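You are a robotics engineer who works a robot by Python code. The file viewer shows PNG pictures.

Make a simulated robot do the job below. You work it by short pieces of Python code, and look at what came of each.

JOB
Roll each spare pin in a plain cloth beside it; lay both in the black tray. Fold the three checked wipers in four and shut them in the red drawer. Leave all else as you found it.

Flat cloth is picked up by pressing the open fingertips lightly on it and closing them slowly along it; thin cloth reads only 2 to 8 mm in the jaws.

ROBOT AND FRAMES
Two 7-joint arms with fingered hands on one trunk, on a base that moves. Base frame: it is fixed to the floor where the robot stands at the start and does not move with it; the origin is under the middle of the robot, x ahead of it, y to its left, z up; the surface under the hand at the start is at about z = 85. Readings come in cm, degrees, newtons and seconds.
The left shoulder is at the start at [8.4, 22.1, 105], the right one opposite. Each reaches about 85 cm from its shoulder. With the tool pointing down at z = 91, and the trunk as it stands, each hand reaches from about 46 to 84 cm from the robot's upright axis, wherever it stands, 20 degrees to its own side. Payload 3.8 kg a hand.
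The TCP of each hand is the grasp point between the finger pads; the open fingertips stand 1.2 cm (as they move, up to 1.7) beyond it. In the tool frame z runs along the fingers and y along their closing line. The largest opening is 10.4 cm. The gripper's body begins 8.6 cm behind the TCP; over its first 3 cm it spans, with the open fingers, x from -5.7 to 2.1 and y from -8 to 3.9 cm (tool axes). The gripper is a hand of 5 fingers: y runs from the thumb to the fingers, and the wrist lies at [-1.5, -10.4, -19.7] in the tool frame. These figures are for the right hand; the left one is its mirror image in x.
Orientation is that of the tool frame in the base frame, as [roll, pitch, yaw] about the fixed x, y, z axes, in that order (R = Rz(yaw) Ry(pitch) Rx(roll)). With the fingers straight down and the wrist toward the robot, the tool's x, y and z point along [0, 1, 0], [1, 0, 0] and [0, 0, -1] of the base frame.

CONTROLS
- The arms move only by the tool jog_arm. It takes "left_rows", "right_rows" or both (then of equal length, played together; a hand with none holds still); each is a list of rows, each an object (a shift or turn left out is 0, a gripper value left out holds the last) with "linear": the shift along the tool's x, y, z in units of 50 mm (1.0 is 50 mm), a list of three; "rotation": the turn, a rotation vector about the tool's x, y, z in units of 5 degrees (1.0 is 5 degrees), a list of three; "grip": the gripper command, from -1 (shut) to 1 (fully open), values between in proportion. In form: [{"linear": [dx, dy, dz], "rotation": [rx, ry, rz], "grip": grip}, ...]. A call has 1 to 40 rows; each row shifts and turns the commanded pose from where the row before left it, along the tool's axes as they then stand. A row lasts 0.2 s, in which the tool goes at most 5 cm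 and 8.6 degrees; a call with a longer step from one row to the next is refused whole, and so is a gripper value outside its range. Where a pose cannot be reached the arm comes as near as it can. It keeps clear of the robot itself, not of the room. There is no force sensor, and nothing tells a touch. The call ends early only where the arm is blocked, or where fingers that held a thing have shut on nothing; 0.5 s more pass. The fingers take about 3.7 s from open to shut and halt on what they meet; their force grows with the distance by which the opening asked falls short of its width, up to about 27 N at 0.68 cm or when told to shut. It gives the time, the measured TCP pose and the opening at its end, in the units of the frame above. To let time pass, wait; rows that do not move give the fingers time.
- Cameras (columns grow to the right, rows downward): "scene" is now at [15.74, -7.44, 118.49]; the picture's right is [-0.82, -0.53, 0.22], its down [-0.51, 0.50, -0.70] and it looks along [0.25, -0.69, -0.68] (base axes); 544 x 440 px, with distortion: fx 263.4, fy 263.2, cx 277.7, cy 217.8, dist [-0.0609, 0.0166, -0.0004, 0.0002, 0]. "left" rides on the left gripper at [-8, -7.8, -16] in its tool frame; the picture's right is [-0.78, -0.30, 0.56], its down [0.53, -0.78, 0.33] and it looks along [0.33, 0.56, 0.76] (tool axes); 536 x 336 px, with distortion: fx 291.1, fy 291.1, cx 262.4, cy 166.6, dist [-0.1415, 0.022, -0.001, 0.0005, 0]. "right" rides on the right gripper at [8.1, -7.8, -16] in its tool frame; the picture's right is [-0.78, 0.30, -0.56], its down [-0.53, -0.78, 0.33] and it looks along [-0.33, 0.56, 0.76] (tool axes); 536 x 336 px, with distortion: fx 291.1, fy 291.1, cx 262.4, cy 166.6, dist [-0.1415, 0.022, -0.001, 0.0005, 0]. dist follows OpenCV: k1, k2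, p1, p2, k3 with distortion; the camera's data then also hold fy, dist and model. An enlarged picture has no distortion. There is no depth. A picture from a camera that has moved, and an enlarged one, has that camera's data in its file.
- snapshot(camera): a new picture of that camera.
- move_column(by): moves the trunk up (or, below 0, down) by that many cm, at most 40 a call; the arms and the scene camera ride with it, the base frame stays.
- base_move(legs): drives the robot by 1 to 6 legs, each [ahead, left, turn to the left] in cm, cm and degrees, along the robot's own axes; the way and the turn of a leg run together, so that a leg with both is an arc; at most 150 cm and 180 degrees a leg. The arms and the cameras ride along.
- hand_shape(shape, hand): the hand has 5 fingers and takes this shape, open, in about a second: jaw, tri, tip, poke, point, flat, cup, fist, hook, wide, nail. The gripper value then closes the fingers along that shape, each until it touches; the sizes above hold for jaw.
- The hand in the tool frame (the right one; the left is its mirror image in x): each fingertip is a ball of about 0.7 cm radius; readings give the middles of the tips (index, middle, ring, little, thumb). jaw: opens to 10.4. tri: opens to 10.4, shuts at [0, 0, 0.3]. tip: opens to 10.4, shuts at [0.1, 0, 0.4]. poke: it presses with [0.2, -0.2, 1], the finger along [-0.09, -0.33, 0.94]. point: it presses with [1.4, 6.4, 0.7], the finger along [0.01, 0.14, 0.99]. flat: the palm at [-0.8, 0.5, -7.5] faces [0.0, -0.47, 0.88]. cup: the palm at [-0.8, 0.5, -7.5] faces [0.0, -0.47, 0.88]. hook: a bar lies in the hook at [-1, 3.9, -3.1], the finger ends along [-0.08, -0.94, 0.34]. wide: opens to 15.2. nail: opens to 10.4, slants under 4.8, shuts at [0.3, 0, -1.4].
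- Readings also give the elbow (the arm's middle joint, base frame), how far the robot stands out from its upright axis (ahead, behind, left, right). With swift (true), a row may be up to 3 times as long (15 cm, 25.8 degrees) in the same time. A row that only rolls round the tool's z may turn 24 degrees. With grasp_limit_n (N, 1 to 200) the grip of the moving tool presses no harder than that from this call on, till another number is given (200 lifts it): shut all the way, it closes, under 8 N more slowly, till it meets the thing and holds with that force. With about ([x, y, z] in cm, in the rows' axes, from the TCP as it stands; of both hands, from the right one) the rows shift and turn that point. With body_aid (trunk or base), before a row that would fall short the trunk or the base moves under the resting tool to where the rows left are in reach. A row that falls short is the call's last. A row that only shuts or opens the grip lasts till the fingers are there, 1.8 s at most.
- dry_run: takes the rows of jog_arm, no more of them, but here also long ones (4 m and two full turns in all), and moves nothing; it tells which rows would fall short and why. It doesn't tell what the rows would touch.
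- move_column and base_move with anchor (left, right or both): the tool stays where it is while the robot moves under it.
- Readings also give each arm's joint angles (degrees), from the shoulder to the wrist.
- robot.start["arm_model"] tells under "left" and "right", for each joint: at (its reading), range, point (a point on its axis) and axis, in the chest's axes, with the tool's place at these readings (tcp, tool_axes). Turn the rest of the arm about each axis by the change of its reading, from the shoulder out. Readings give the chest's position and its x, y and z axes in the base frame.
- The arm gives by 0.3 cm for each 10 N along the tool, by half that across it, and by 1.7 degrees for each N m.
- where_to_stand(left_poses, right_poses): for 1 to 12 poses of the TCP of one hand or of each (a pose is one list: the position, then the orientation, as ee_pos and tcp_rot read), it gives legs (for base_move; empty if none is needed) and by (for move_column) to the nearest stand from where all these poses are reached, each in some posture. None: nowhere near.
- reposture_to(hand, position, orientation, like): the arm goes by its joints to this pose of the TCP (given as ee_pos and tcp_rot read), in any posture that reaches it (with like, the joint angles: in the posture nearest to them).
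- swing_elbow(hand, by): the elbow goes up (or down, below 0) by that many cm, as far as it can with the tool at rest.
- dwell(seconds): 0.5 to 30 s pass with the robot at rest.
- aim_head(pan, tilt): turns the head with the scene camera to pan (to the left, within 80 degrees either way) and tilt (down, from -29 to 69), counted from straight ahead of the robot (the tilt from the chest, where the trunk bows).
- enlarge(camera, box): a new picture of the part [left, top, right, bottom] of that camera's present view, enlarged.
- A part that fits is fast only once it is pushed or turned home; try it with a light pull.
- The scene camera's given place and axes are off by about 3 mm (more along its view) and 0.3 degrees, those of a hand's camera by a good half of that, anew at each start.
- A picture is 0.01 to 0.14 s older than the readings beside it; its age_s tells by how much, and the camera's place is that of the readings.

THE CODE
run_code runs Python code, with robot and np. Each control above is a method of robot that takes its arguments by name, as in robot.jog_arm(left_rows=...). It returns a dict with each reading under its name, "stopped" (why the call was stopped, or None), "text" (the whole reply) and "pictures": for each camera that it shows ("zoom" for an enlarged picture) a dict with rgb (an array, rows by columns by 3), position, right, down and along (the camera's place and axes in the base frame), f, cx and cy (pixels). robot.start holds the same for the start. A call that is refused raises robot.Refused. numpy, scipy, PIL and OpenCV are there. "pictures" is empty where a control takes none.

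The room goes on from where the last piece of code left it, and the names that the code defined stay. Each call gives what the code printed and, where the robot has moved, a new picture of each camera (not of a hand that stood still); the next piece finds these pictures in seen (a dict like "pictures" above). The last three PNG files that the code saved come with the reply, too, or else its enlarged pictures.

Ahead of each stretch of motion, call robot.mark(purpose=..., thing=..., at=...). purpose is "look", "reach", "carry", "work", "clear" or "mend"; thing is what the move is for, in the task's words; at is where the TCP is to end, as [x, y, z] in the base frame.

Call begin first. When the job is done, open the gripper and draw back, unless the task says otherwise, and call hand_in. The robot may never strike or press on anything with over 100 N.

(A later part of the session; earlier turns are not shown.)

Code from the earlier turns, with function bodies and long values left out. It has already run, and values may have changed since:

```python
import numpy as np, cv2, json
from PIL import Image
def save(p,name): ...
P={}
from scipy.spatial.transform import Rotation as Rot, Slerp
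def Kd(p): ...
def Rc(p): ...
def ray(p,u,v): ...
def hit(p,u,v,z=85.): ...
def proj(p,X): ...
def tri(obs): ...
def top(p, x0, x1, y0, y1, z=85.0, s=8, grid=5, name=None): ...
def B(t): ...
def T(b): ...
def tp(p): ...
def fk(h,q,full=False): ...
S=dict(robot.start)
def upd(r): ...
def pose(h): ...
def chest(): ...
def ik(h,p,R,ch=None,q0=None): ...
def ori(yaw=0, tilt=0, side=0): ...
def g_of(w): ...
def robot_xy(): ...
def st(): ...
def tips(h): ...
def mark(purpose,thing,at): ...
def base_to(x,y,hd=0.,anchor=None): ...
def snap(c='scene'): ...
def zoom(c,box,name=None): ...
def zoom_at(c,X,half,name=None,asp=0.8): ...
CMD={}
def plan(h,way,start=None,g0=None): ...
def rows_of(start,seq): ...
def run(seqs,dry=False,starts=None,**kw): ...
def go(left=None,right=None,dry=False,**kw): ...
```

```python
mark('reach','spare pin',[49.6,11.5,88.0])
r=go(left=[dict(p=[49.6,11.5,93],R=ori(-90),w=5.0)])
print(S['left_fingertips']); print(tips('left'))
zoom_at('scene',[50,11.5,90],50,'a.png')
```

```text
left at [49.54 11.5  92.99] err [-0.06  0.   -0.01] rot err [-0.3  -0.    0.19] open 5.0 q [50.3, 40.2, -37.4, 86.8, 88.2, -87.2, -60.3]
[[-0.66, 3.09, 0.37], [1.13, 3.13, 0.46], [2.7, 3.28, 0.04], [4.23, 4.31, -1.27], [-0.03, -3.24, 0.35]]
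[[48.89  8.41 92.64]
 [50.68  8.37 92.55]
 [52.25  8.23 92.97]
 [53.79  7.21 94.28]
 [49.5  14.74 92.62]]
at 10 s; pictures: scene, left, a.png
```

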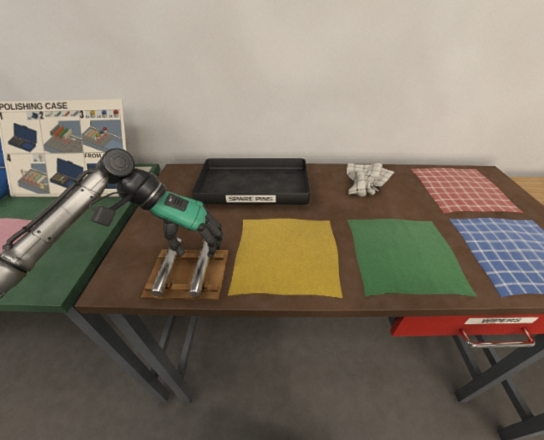

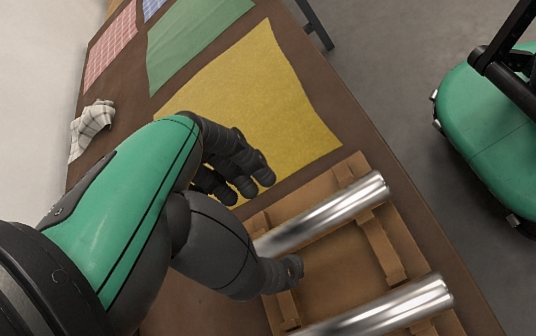

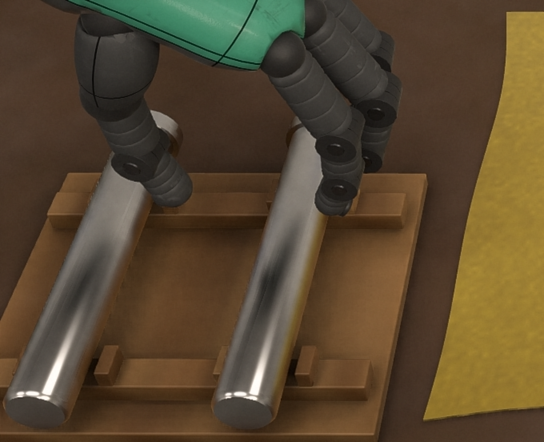

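```python
def overlay(p,pts,name,col=(255,0,0),r=2,scale=1):
    im=np.ascontiguousarray(p['rgb']).copy()
    if scale!=1: im=cv2.resize(im,None,fx=scale,fy=scale,interpolation=cv2.INTER_CUBIC)
    for X in pts:
        u,v=(proj(p,np.array(X,float))+.5)*scale-.5; cv2.circle(im,(int(round(u)),int(round(v))),r,col,-1)
    Image.fromarray(im).save(name)
z=zoom_at('scene',[50,11.5,90],50)
ax=[[x,y,88.1] for x in (42.1,45,50,57) for y in (11.5,19.4)]
overlay(z,list(tips('left'))+ax,'a.png')
overlay(snap('left'),list(tips('left'))+ax,'b.png',scale=2)
```

```text
at 10 s; pictures: a.png, b.png
```

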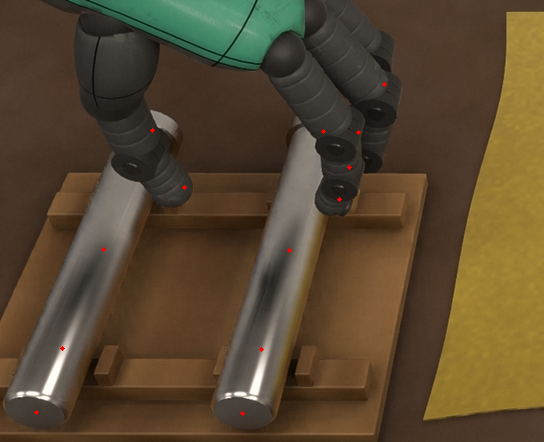

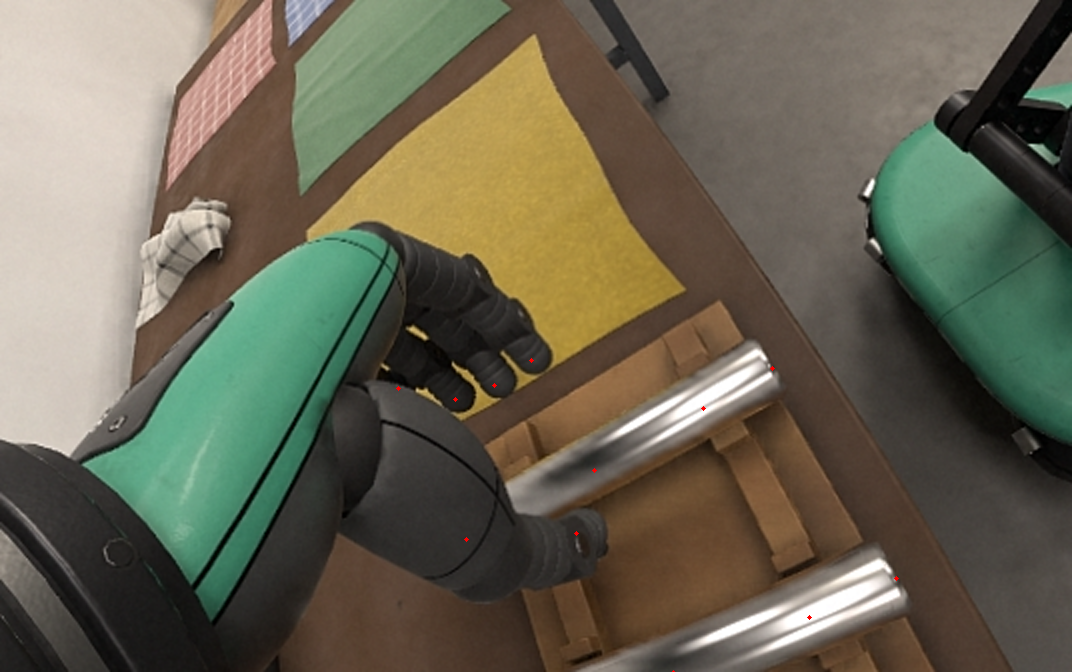

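```python
mark('reach','spare pin',[49.6,11.5,88.0])
r=go(left=[dict(p=[49.6,11.55,88.0],R=ori(-90),v=2.5),dict(w=2.8,n=1),dict(w=1.2,n=1)])
print(S['left_fingertips'])
mark('carry','spare pin',[52.7,-7.6,86.5])
r=go(left=[dict(p=[49.6,11.55,89.5],n=2),dict(p=[49.8,10.5,93],n=2)])
print(S['left_fingertips'])
zoom_at('scene',[50,11.5,90],50,'a.png')
```

```text
left at [49.61 11.5  88.02] err [ 0.01 -0.05  0.02] rot err [ 0.3  -0.   -0.51] open 2.23 q [47.1, 38.7, -39.0, 83.1, 86.0, -83.7, -65.3]
[[-0.54, 1.88, 0.41], [1.01, 2.09, 0.36], [2.77, 1.97, -0.02], [4.19, 1.7, -1.35], [0.09, -1.38, 0.25]]
left at [49.86 10.51 92.99] err [ 0.06  0.01 -0.01] rot err [0.  0.1 0.3] open 2.16 q [51.9, 39.1, -39.3, 86.1, 87.8, -87.0, -59.5]
[[-0.6, 2.01, 0.38], [1.15, 1.93, 0.4], [2.7, 1.91, 0.0], [4.19, 1.7, -1.35], [-0.12, -1.33, 0.18]]
at 14 s; pictures: scene, left, a.png
```

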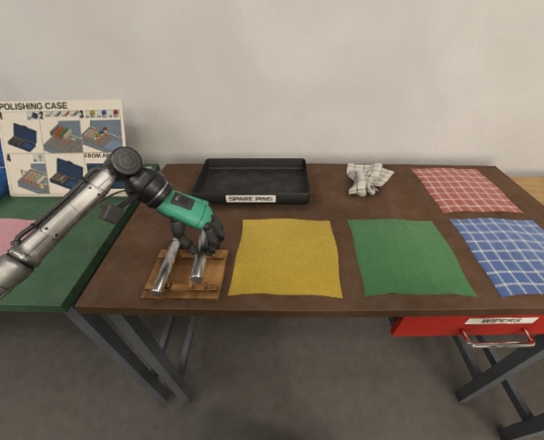

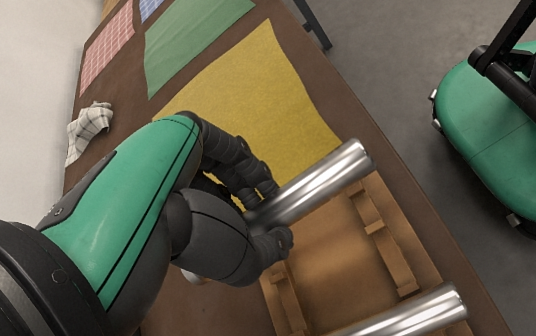

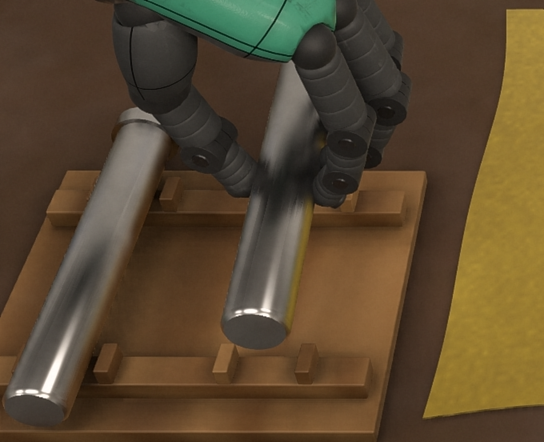

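```python
z=zoom_at('scene',[50,11.5,90],50); l=snap('left')
X,e=tri([(z,255,331),(l,366,154)]); print(X,e)
p,R=pose('left'); print('in tool',R.T@(X-p))
zl=zoom('left',[150,120,400,300],'a.png')
ax=[p+R@np.array([x,0.25,-0.1]) for x in (-7.5,-5,-2.5,0,2.5,5,7.3)]
overlay(zl,ax,'a.png',scale=2); overlay(z,ax,'b.png')
```

```text
[42.33 10.11 92.83] [array([-0.1,  0.2]), array([-0.2,  0. ])]
in tool [-7.53  0.43  0.17]
at 14 s; pictures: a.png, b.png
```

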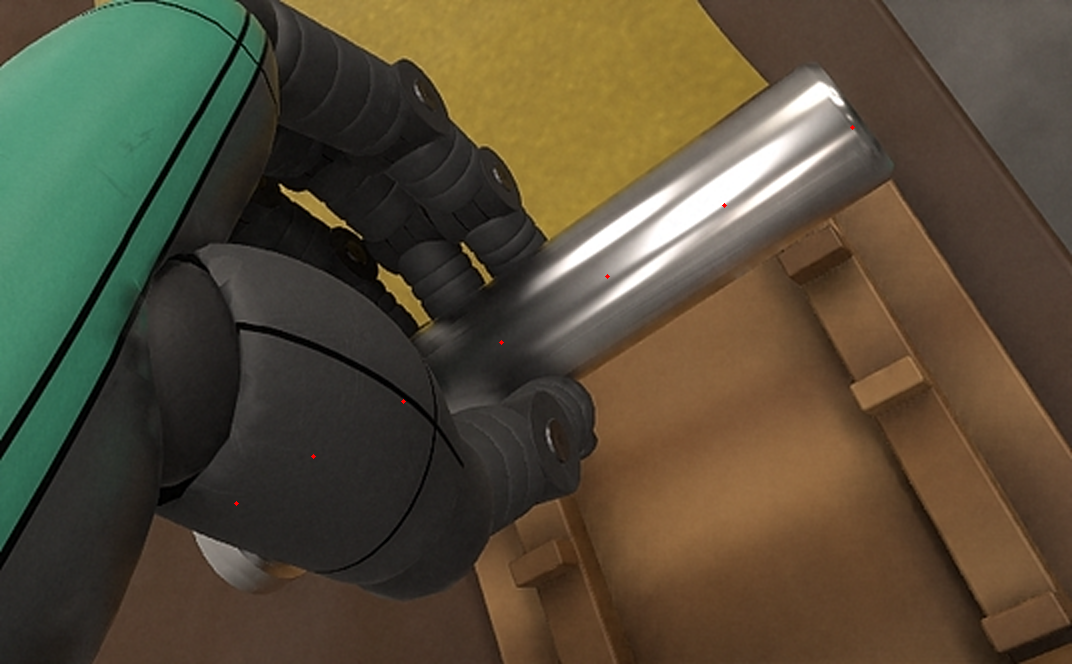

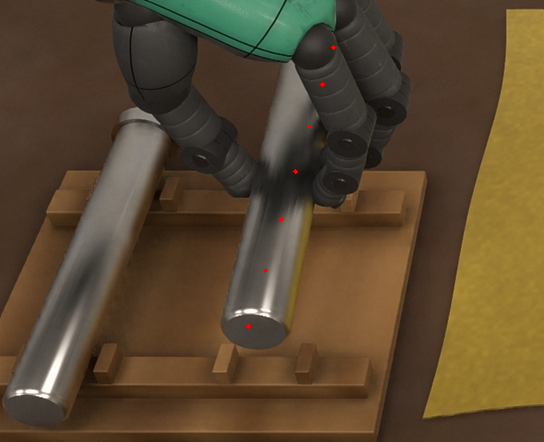

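```python
mark('carry','spare pin',[52.8,-7.6,86.5])
r=go(left=[dict(p=[51.5,2,93.5],R=ori(-45)),dict(p=[52.8,-7.6,89.5],R=ori(0)),dict(p=[52.8,-7.6,87.2],n=2),dict(p=[52.8,-7.6,86.45],n=2)])
zoom_at('scene',[55,-7.6,86],65,'a.png')
print(S['left_fingertips'])
```

```text
left at [52.78 -7.6  86.53] err [-0.02  0.    0.08] rot err [-0.   -0.3  -0.11] open 2.12 q [46.2, 12.0, -56.1, 91.8, 10.4, -83.9, 54.9]
[[-0.65, 1.95, 0.38], [1.15, 1.93, 0.4], [2.86, 1.91, -0.01], [4.19, 1.7, -1.35], [-0.12, -1.33, 0.18]]
at 18 s; pictures: scene, left, a.png
```

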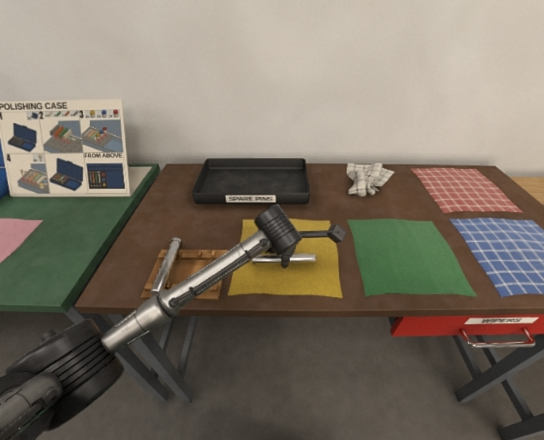

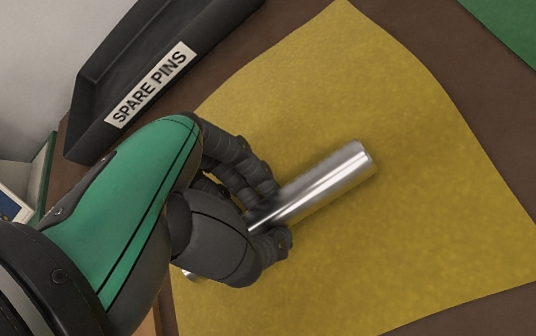

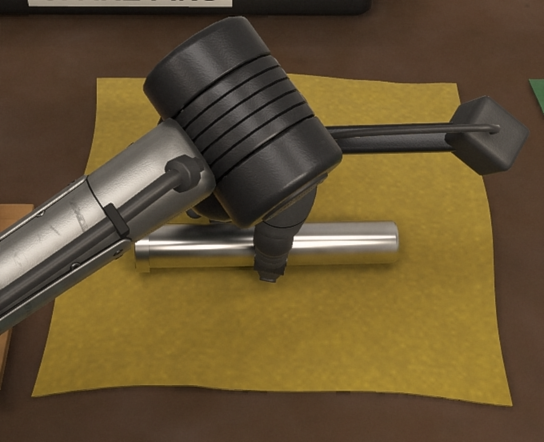

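```python
z=zoom_at('scene',[55,-7.6,86],65); l=snap('left')
print(tri([(z,398,243),(l,366,155)]))
print('corners',tri([(z,512,405),(l,535.5,283)]),tri([(z,457,84),(l,344,-2)]))
zoom('left',[300,110,420,210],'a.png')
zoom_at('scene',[52.8,-13,86],22,'b.png')
```

```text
(array([ 53.67, -14.87,  85.58]), [array([2. , 1.3]), array([-2.2, -0.1])])
corners (array([ 43.27, -19.08,  85.32]), [array([-9. , -0.2]), array([10.2, -3.5])]) (array([ 71.09, -21.44,  82.73]), [array([ 5.2, -0.1]), array([-2.9,  2.4])])
at 18 s; pictures: a.png, b.png
```

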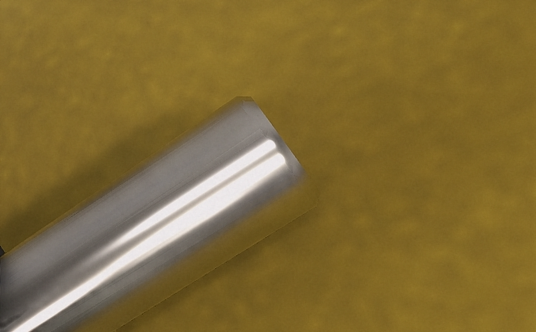

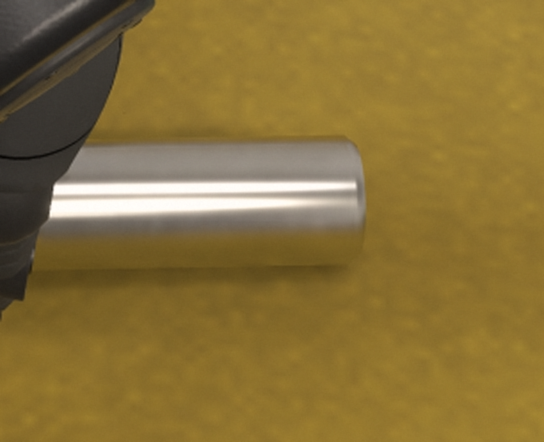

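```python
mark('clear','spare pin',[52.8,-7.6,90])
r=go(left=[dict(p=[52.8,-7.6,86.3],R=ori(0),n=1),dict(w=2.8,n=2),dict(w=3.8,n=1)])
print(S['left_fingertips'])
mark('reach','yellow cloth',[45.4,2.2,86.1])
L=[dict(p=[52.8,-7.6,90.5],R=ori(0),n=2),dict(p=[47,1.5,92],R=ori(-70),w=3.0),dict(p=[45.4,2.2,88.5],R=ori(-90),n=3)]
Rr=[dict(p=[42,-33,101],R=ori(45),w=6,n=8),dict(p=[44.9,-17.1,91.5],R=ori(90),w=3.0,n=6),dict(p=[45.0,-17.1,88.5],n=1)]
r=go(left=L,right=Rr)
print(tips('left'),tips('right'))
zoom_at('scene',[52,-7.6,86],70,'a.png')
```

```text
left at [52.82 -7.62 86.24] err [ 0.02 -0.02 -0.06] rot err [ 0.    0.2  -0.11] open 3.89 q [46.2, 11.7, -56.0, 91.0, 10.7, -83.7, 54.6]
[[-0.64, 2.62, 0.39], [1.08, 2.59, 0.4], [2.82, 2.7, 0.14], [4.25, 2.79, -1.23], [0.04, -2.74, 0.16]]
left at [45.23  2.11 88.51] err [-0.17 -0.09  0.01] rot err [-0.2  -0.1   0.29] open 2.95 q [46.6, 37.1, -47.2, 96.7, 81.9, -76.1, -49.4]
right at [ 44.93 -17.12  88.45] err [-0.07 -0.02 -0.05] rot err [-0.    0.1   0.19] open 2.84 q [36.3, 34.2, -31.6, 98.3, 76.2, -85.8, -53.9]
[[44.63 -0.09 88.12]
 [46.33 -0.04 88.11]
 [47.97 -0.07 88.56]
 [49.5  -0.37 89.74]
 [45.25  4.37 88.21]] [[ 44.29 -14.96  88.06]
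 [ 46.05 -15.    88.07]
 [ 47.59 -14.79  88.46]
 [ 49.17 -14.6   89.74]
 [ 44.95 -19.32  88.14]]
at 23 s; pictures: scene, right, left, a.png
```

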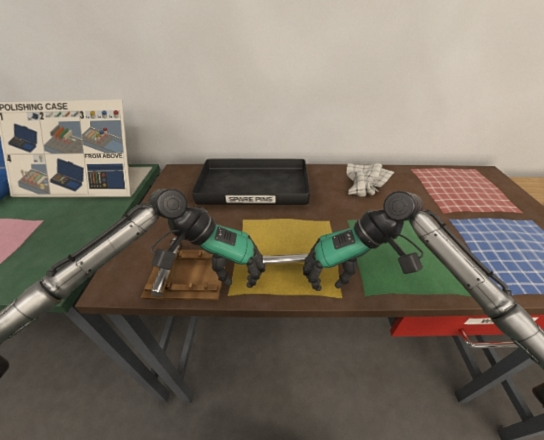

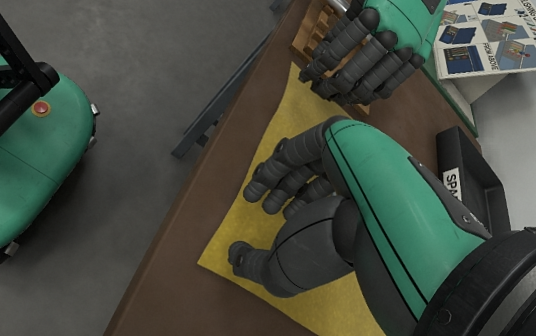

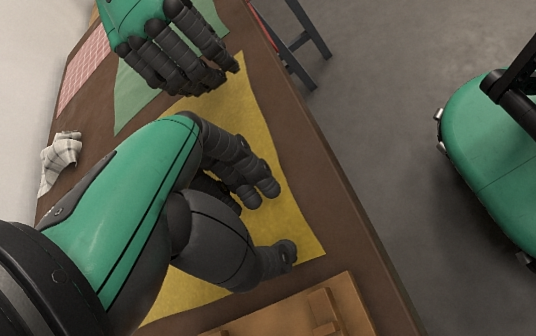

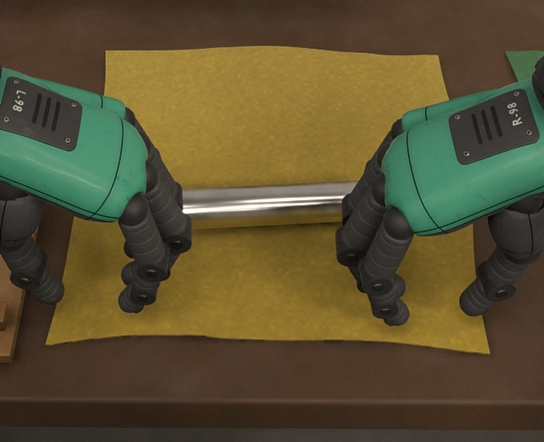

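```python
def land(h,z=85.15):
    t=tips(h).copy(); t[:,2]=z; return list(t[[0,1,2,4]])
l=snap('left'); rr=snap('right'); z=zoom_at('scene',[52,-7.6,86],70)
overlay(l,land('left'),'a.png',scale=2); overlay(rr,land('right'),'b.png',scale=2)
print('L corner',hit(l,326,254.5,85.15),hit(z,46,345,85.15),tri([(l,326,254.5),(z,46,345),(rr,292,62)]))
print('R corner',hit(rr,197,264,85.15),hit(z,490,353,85.15),tri([(rr,197,264),(z,490,353),(l,242,50)]))
print('pin',hit(z,190,209,86.45),hit(z,340,204,86.45))
```

```text
L corner [43.58  5.   85.15] [43.71  5.16 85.15] (array([44.06,  5.02, 84.55]), [array([-2.4,  3.9]), array([4.7, 0.7]), array([-1.4, -1.8])])
R corner [ 43.45 -20.65  85.15] [ 43.35 -19.62  85.15] (array([ 43.39, -20.2 ,  84.86]), [array([ 0.2, -6.3]), array([9.4, 2.5]), array([-1.7,  2.6])])
pin [52.48 -2.57 86.45] [ 52.93 -11.86  86.45]
at 23 s; pictures: a.png, b.png
```

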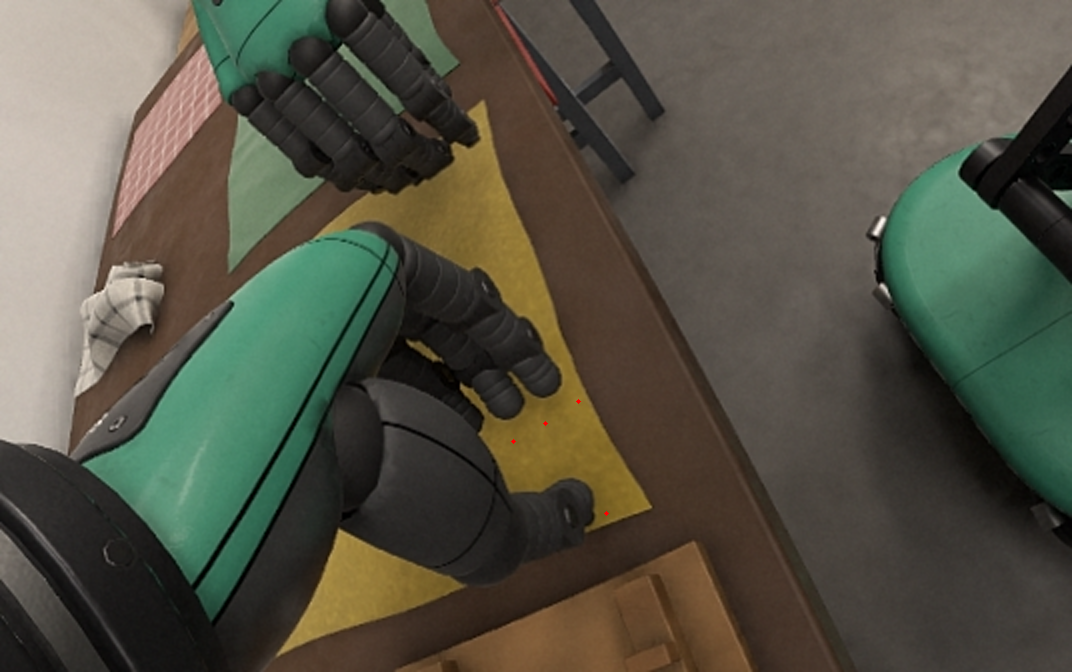

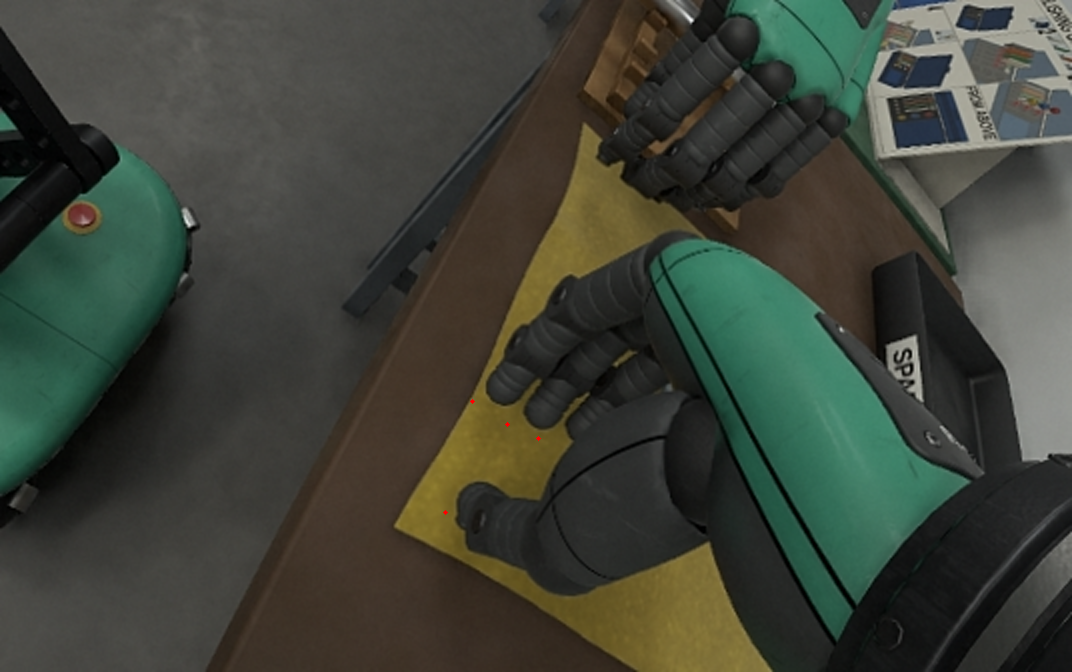

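```python
r=go(left=[dict(p=[45.4,1.85,86.8],R=ori(-90),n=2),dict(p=[45.4,1.85,86.05],n=2)],right=[dict(p=[45.4,-17.5,86.8],R=ori(90),n=2),dict(p=[45.4,-17.5,86.05],n=2)])
for h in('left','right'): print(S[h+'_fingertips']); print(tips(h))
zoom_at('scene',[48,-7.6,86],70,'a.png')
```

```text
left at [45.5   1.91 86.17] err [0.1  0.06 0.12] rot err [0.3  0.   0.19] open 2.95 q [45.6, 35.7, -48.4, 93.8, 80.4, -74.5, -51.4]
right at [ 45.45 -17.44  86.33] err [0.05 0.06 0.28] rot err [-0.   -0.3  -0.41] open 3.02 q [35.0, 33.8, -32.0, 95.8, 75.1, -83.5, -56.5]
[[-0.61, 2.19, 0.4], [1.09, 2.15, 0.41], [2.73, 2.19, -0.04], [4.26, 2.5, -1.21], [0.03, -2.26, 0.29]]
[[44.9  -0.28 85.76]
 [46.6  -0.24 85.75]
 [48.24 -0.28 86.2 ]
 [49.77 -0.59 87.37]
 [45.52  4.17 85.89]]
[[0.64, 2.16, 0.39], [-1.15, 2.16, 0.38], [-2.66, 2.32, -0.01], [-4.24, 2.51, -1.3], [-0.02, -2.31, 0.26]]
[[ 44.83 -15.28  85.94]
 [ 46.62 -15.29  85.96]
 [ 48.13 -15.14  86.35]
 [ 49.7  -14.96  87.65]
 [ 45.46 -19.75  86.07]]
at 24 s; pictures: scene, right, left, a.png
```

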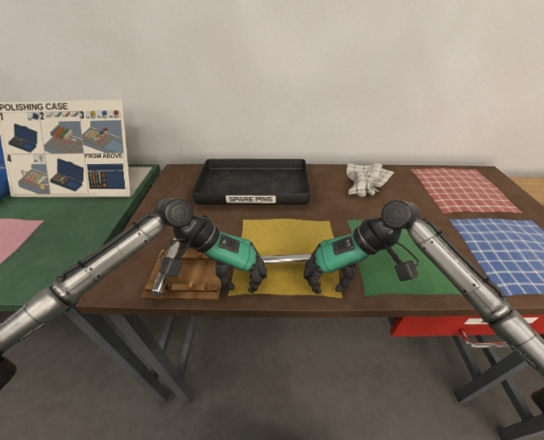

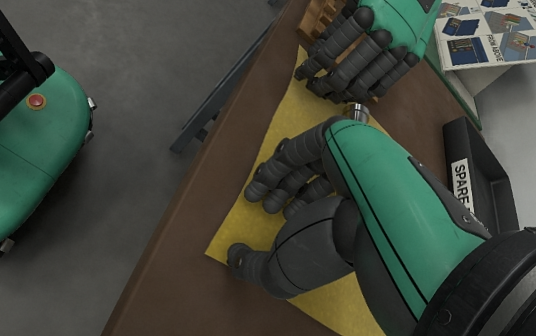

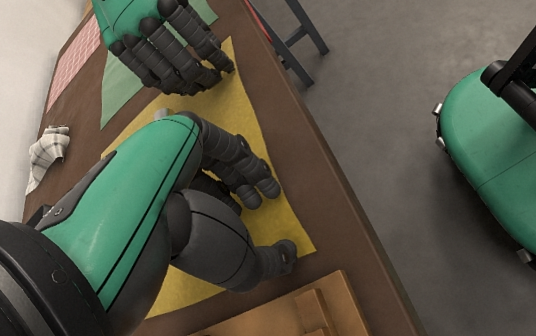

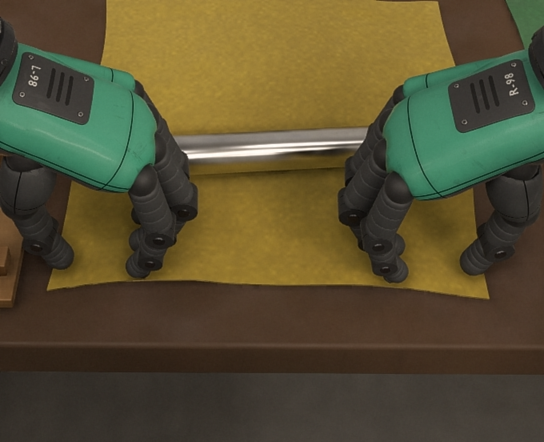

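```python
mark('work','yellow cloth',[45.4,0.6,86.1])
r=go(left=[dict(p=[45.45,1.85,86.02],R=ori(-90,2),n=1),dict(p=[45.45,0.6,86.02],w=0,n=7),dict(n=2)],right=[dict(p=[45.45,-17.45,86.2],R=ori(90,2),n=1),dict(p=[45.45,-16.2,86.2],w=0,n=7),dict(n=2)])
for h in('left','right'): print(S[h+'_fingertips'])
zoom_at('scene',[48,-7.6,86],70,'a.png')
```

```text
left at [45.32  0.57 86.1 ] err [-0.13 -0.03  0.08] rot err [-0.4   0.2  -0.31] open 0.54 q [44.8, 34.4, -47.9, 93.0, 81.7, -73.4, -52.7]
right at [ 45.35 -16.17  86.33] err [-0.1   0.03  0.13] rot err [-0.    0.1   0.29] open 0.0 q [35.1, 32.4, -32.2, 94.7, 76.0, -83.0, -57.2]
[[-0.12, 1.09, 0.43], [1.16, 0.98, 0.3], [2.62, 0.47, 0.12], [4.27, 0.66, -1.18], [0.26, 0.03, -0.21]]
[[0.54, 0.52, 0.48], [-1.08, 0.22, 0.35], [-2.74, -0.15, 0.02], [-4.34, 0.2, -1.23], [-0.28, 0.04, 0.29]]
at 27 s; pictures: scene, right, left, a.png
```

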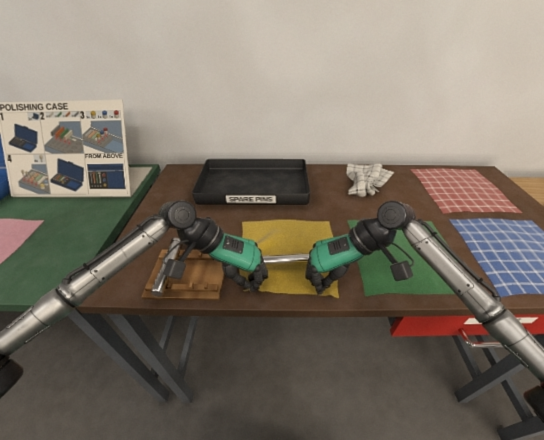

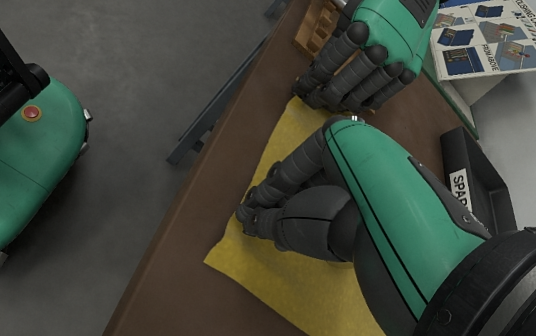

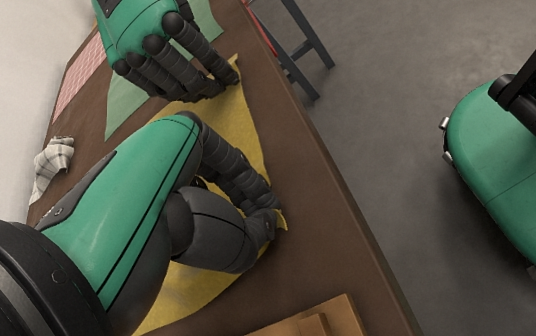

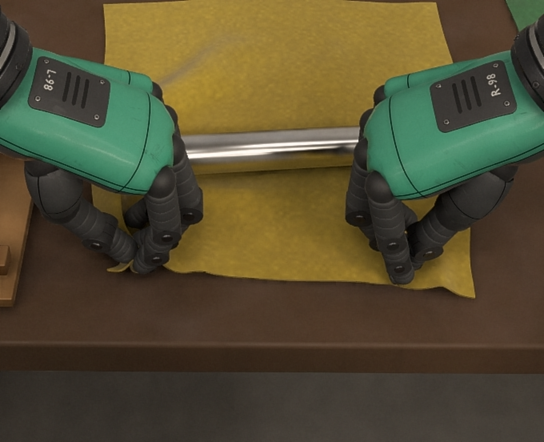

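```python
zoom('left',[210,150,330,260],'a.png'); zoom('right',[190,160,310,280],'b.png'); zoom('left',[190,40,270,110],'c.png')
print(hit(snap('right'),203.5,261,85.15))
```

```text
[ 43.44 -19.81  85.15]
at 27 s; pictures: a.png, b.png, c.png
```

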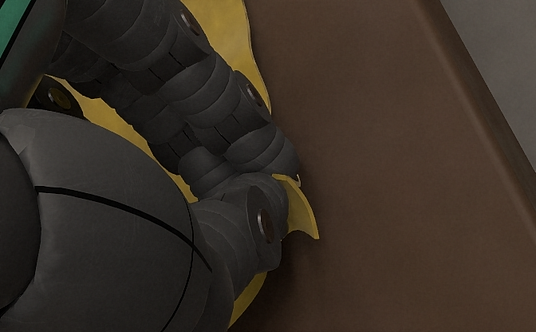

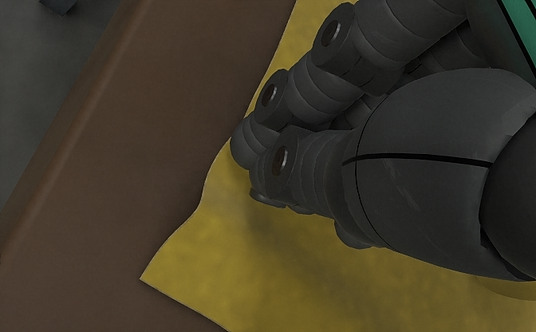

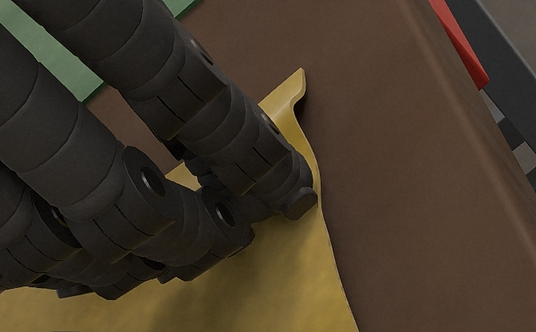

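```python
mark('mend','yellow cloth',[45.4,-15.7,86.1])
r=go(right=[dict(p=[45.4,-16.4,87.2],R=ori(90,4),w=0.8,n=2),dict(p=[45.4,-17.0,87.2],R=ori(90,6),w=3.2,n=4),dict(n=1),dict(p=[45.4,-17.0,86.25],n=2)])
print(tips('right'))
r=go(right=[dict(p=[45.4,-17.0,86.22],R=ori(90,6),n=1),dict(p=[45.4,-15.7,86.08],w=0,n=8),dict(n=2)])
print(S['right_fingertips'])
zoom_at('scene',[48,-7.6,86],70,'a.png')
```

```text
right at [ 45.48 -17.14  86.56] err [ 0.08 -0.14  0.31] rot err [-0.4  -0.3  -0.11] open 3.31 q [33.0, 33.6, -29.3, 94.4, 79.5, -81.8, -60.3]
[[ 44.92 -14.86  86.39]
 [ 46.53 -14.88  86.41]
 [ 48.19 -14.88  86.8 ]
 [ 49.81 -14.75  87.97]
 [ 45.58 -19.39  86.12]]
right at [ 45.27 -15.63  86.12] err [-0.13  0.07  0.04] rot err [0.7  0.3  0.19] open 0.43 q [33.1, 31.9, -30.2, 93.6, 79.3, -81.1, -60.1]
[[0.19, 0.82, 0.33], [-1.3, 0.6, 0.23], [-2.63, 0.48, 0.08], [-4.26, 0.58, -1.16], [-0.1, 0.35, -0.29]]
at 32 s; pictures: scene, right, a.png
```

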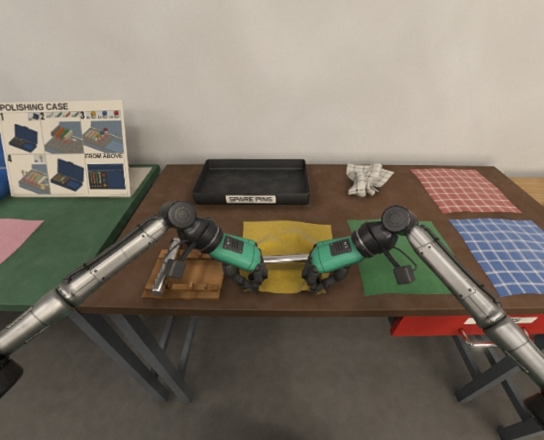

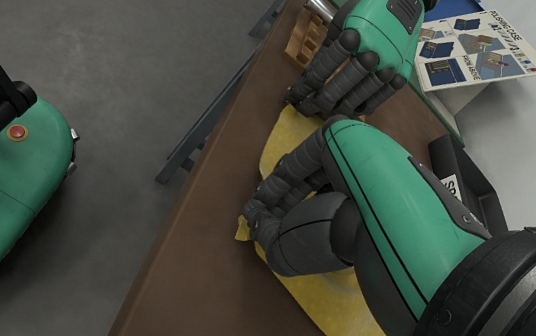

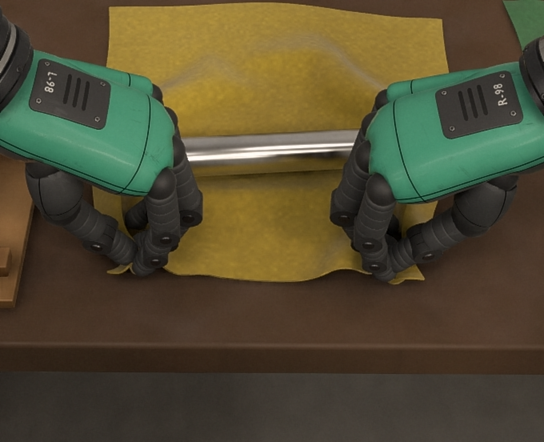

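```python
def Ry(a): return Rot.from_euler('y',a,degrees=True).as_matrix()
mark('work','yellow cloth',[55.6,1.0,88])
arc=[(45.6,87.6,2),(46.8,89.5,6),(48.8,90.9,12),(51.3,91.4,18),(53.6,90.9,24),(55.3,89.6,28)]
L=[dict(p=[x-0.2,0.6+0.08*i,z],R=Ry(a)@ori(-90,2),n=2) for i,(x,z,a) in enumerate(arc)]
Rr=[dict(p=[x+0.2,-15.7-0.1*i,z],R=Ry(a)@ori(90,5),n=2) for i,(x,z,a) in enumerate(arc)]
go(left=L,right=Rr,dry=True)
r=go(left=L,right=Rr)
zoom_at('scene',[54,-7.6,87],70,'a.png')
```

```text
12 rows: left hand would fall short: row 11, 12 (row 11: the arm is stretched; short by 0.6 cm and 1.0 degrees; the last pose is in reach with the trunk moved by -15.0 cm; with body_aid the robot looks for a place from which the rows are in reach)
right hand would fall short: row 11, 12 (row 11: the arm is stretched; short by 0.6 cm and 1.0 degrees; the last pose is in reach with the trunk moved by -15.0 cm; with body_aid the robot looks for a place from which the rows are in reach)
left fingertips at the last pose, as now bent (base frame): [[53.3, -12.9, 89.1], [54.5, -12.9, 88.6], [56.1, -12.9, 88.0], [58.1, -13.4, 88.4], [54.2, -12.0, 89.3]]
right fingertips at the last pose, as now bent (base frame): [[50.2, -27.8, 88.8], [51.4, -28.4, 88.2], [52.7, -28.9, 87.7], [54.6, -29.3, 88.0], [50.6, -28.5, 89.2]]
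left at [53.88  0.95 90.35] err [-1.22 -0.05  0.75] rot err [ 0.46 -3.2   0.17] open 0.43 q [76.1, 3.1, -49.4, 18.6, 90.1, -97.1, -70.0]
right at [ 54.33 -16.16  89.88] err [-1.17  0.04  0.28] rot err [-0.46 -3.1  -0.09] open 0.22 q [73.3, 6.9, -37.1, 19.6, 81.5, -100.1, -72.8]
at 35 s; pictures: scene, right, left, a.png
```

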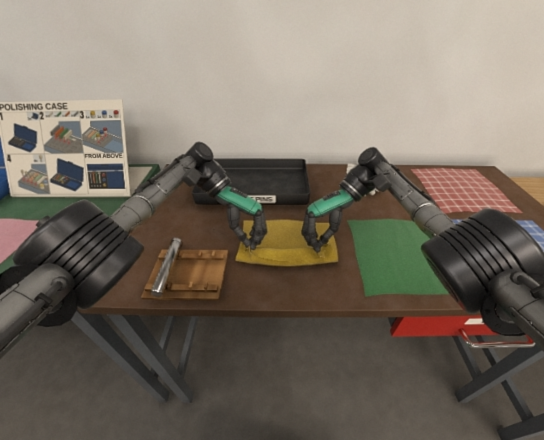

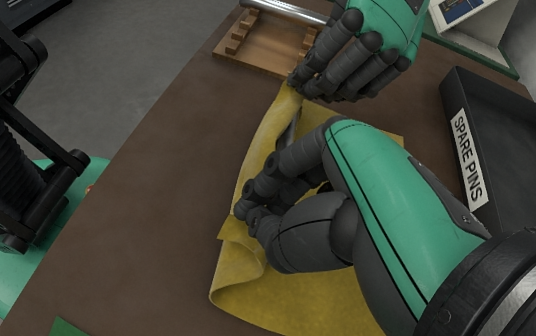

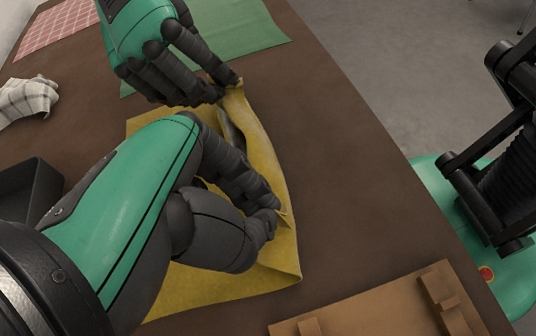

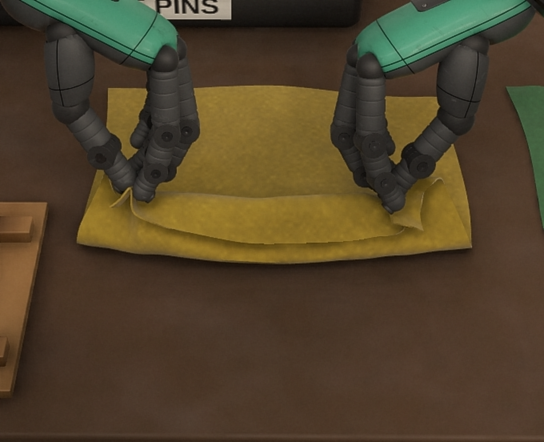

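```python
zoom('left',[190,60,350,300],'a.png'); zoom('right',[190,60,350,320],'b.png')
z=zoom_at('scene',[54,-7.6,87],70)
top(z,42,75,-28,12,s=20,grid=2,name='c.png')
```

```text
at 35 s; pictures: a.png, b.png, c.png
```

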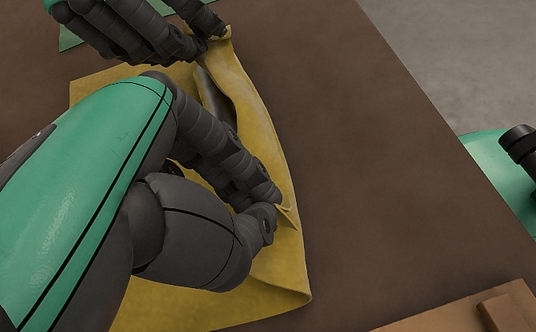

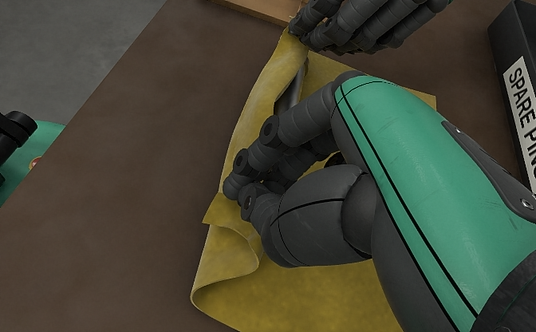

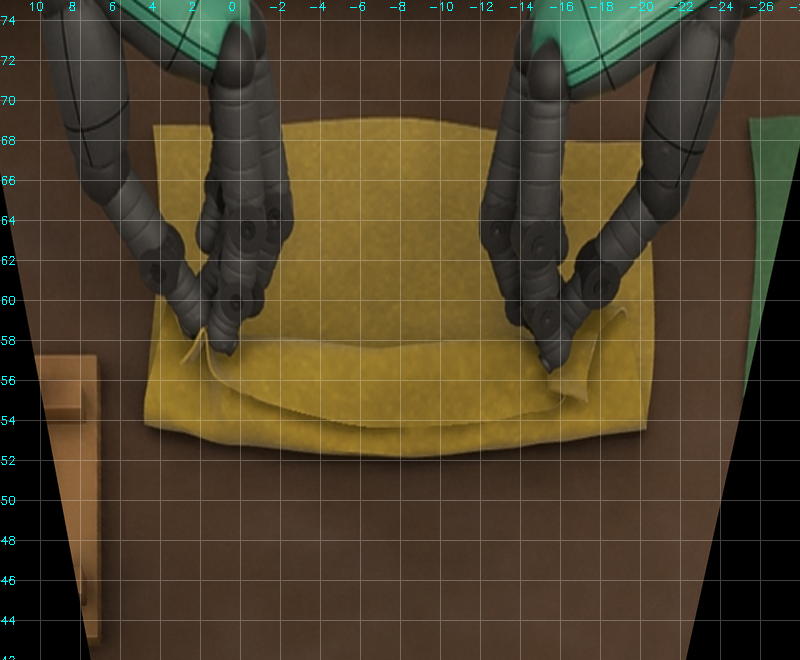

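```python
def ok(left=None,right=None):
    seqs={}
    if left: seqs['left']=plan('left',left)
    if right: seqs['right']=plan('right',right)
    n=max(len(s) for s in seqs.values())
    rows={h+'_rows':rows_of(pose(h),s+[s[-1]]*(n-len(s)))[:40] for h,s in seqs.items()}
    t=robot.dry_run(**rows)['text']
    good='fall short' not in t
    if not good: print('DRY:',t[:700])
    return good
def do(left=None,right=None,**kw):
    if not ok(left,right): raise RuntimeError('out of reach')
    return go(left,right,**kw)
mark('work','yellow cloth',[55.6,2.1,90])
L=[dict(p=[54.5,1.5,90.6],R=Ry(10)@ori(-60,2),n=6),dict(p=[55.6,2.1,90.2],R=ori(-25,-5),n=6)]
Rr=[dict(p=[54.9,-16.7,90.4],R=Ry(10)@ori(60,3),n=6),dict(p=[56.0,-17.3,90.2],R=ori(25,-5),n=6)]
r=do(L,Rr)
zoom_at('scene',[54,-7.6,87],70,'a.png')
```

```text
STOPPED stopped in row 12 (right hand): the held thing left the tool; the commanded pose is now the measured one
left at [55.65  2.11 90.16] err [ 0.05  0.01 -0.04] rot err [-0.27 -0.1  -0.31] open 0.14 q [57.1, 31.1, -56.0, 91.6, 46.2, -71.4, 22.8]
right at [ 56.01 -17.21  90.22] err [0.01 0.09 0.02] rot err [0.1  0.27 0.09] open 0.0 q [46.2, 28.3, -38.9, 92.9, 40.2, -77.9, 12.5]
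at 38 s; pictures: scene, right, left, a.png
```

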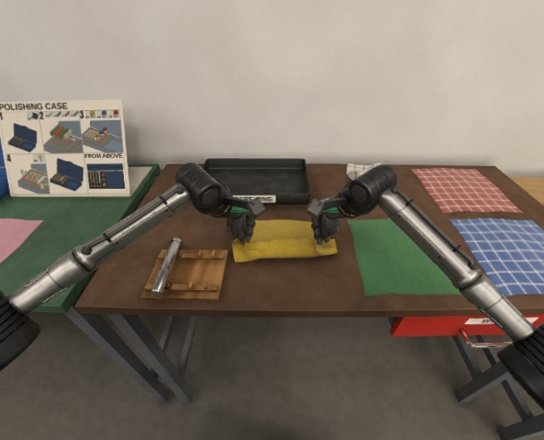

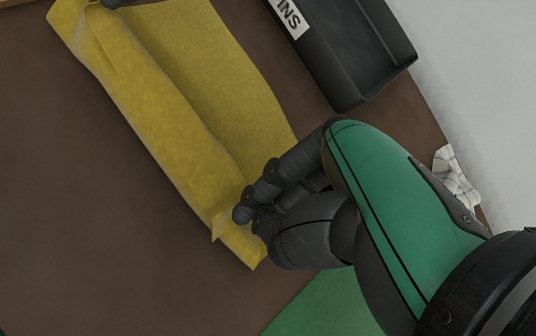

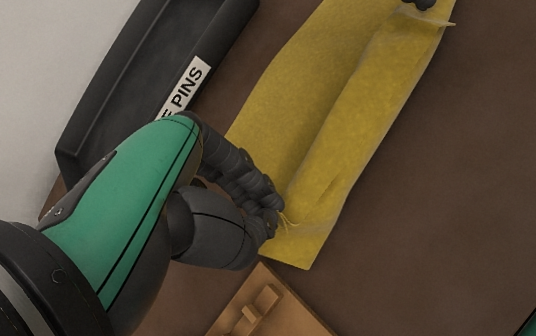

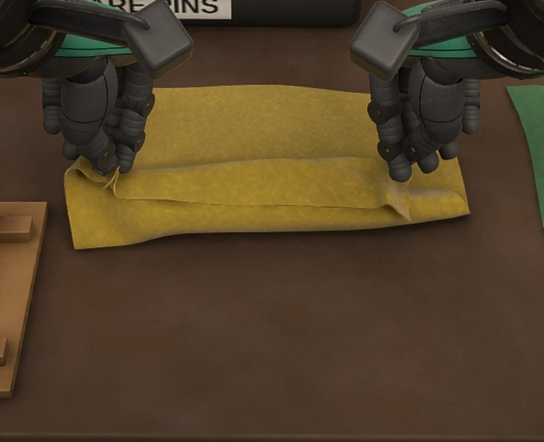

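```python
P['zl']=zoom('left',[220,0,480,290],'a.png'); P['zr']=zoom('right',[40,0,330,290],'b.png')
z=zoom_at('scene',[56,-7.6,87],58); P['zs']=z
Image.fromarray(z['rgb']).resize((1088,880),Image.BICUBIC).save('c.png')
Image.fromarray(P['zl']['rgb']).resize((P['zl']['rgb'].shape[1]*2,P['zl']['rgb'].shape[0]*2),Image.BICUBIC).save('a.png')
Image.fromarray(P['zr']['rgb']).resize((P['zr']['rgb'].shape[1]*2,P['zr']['rgb'].shape[0]*2),Image.BICUBIC).save('b.png')
```

```text
at 38 s; pictures: c.png, a.png, b.png
```

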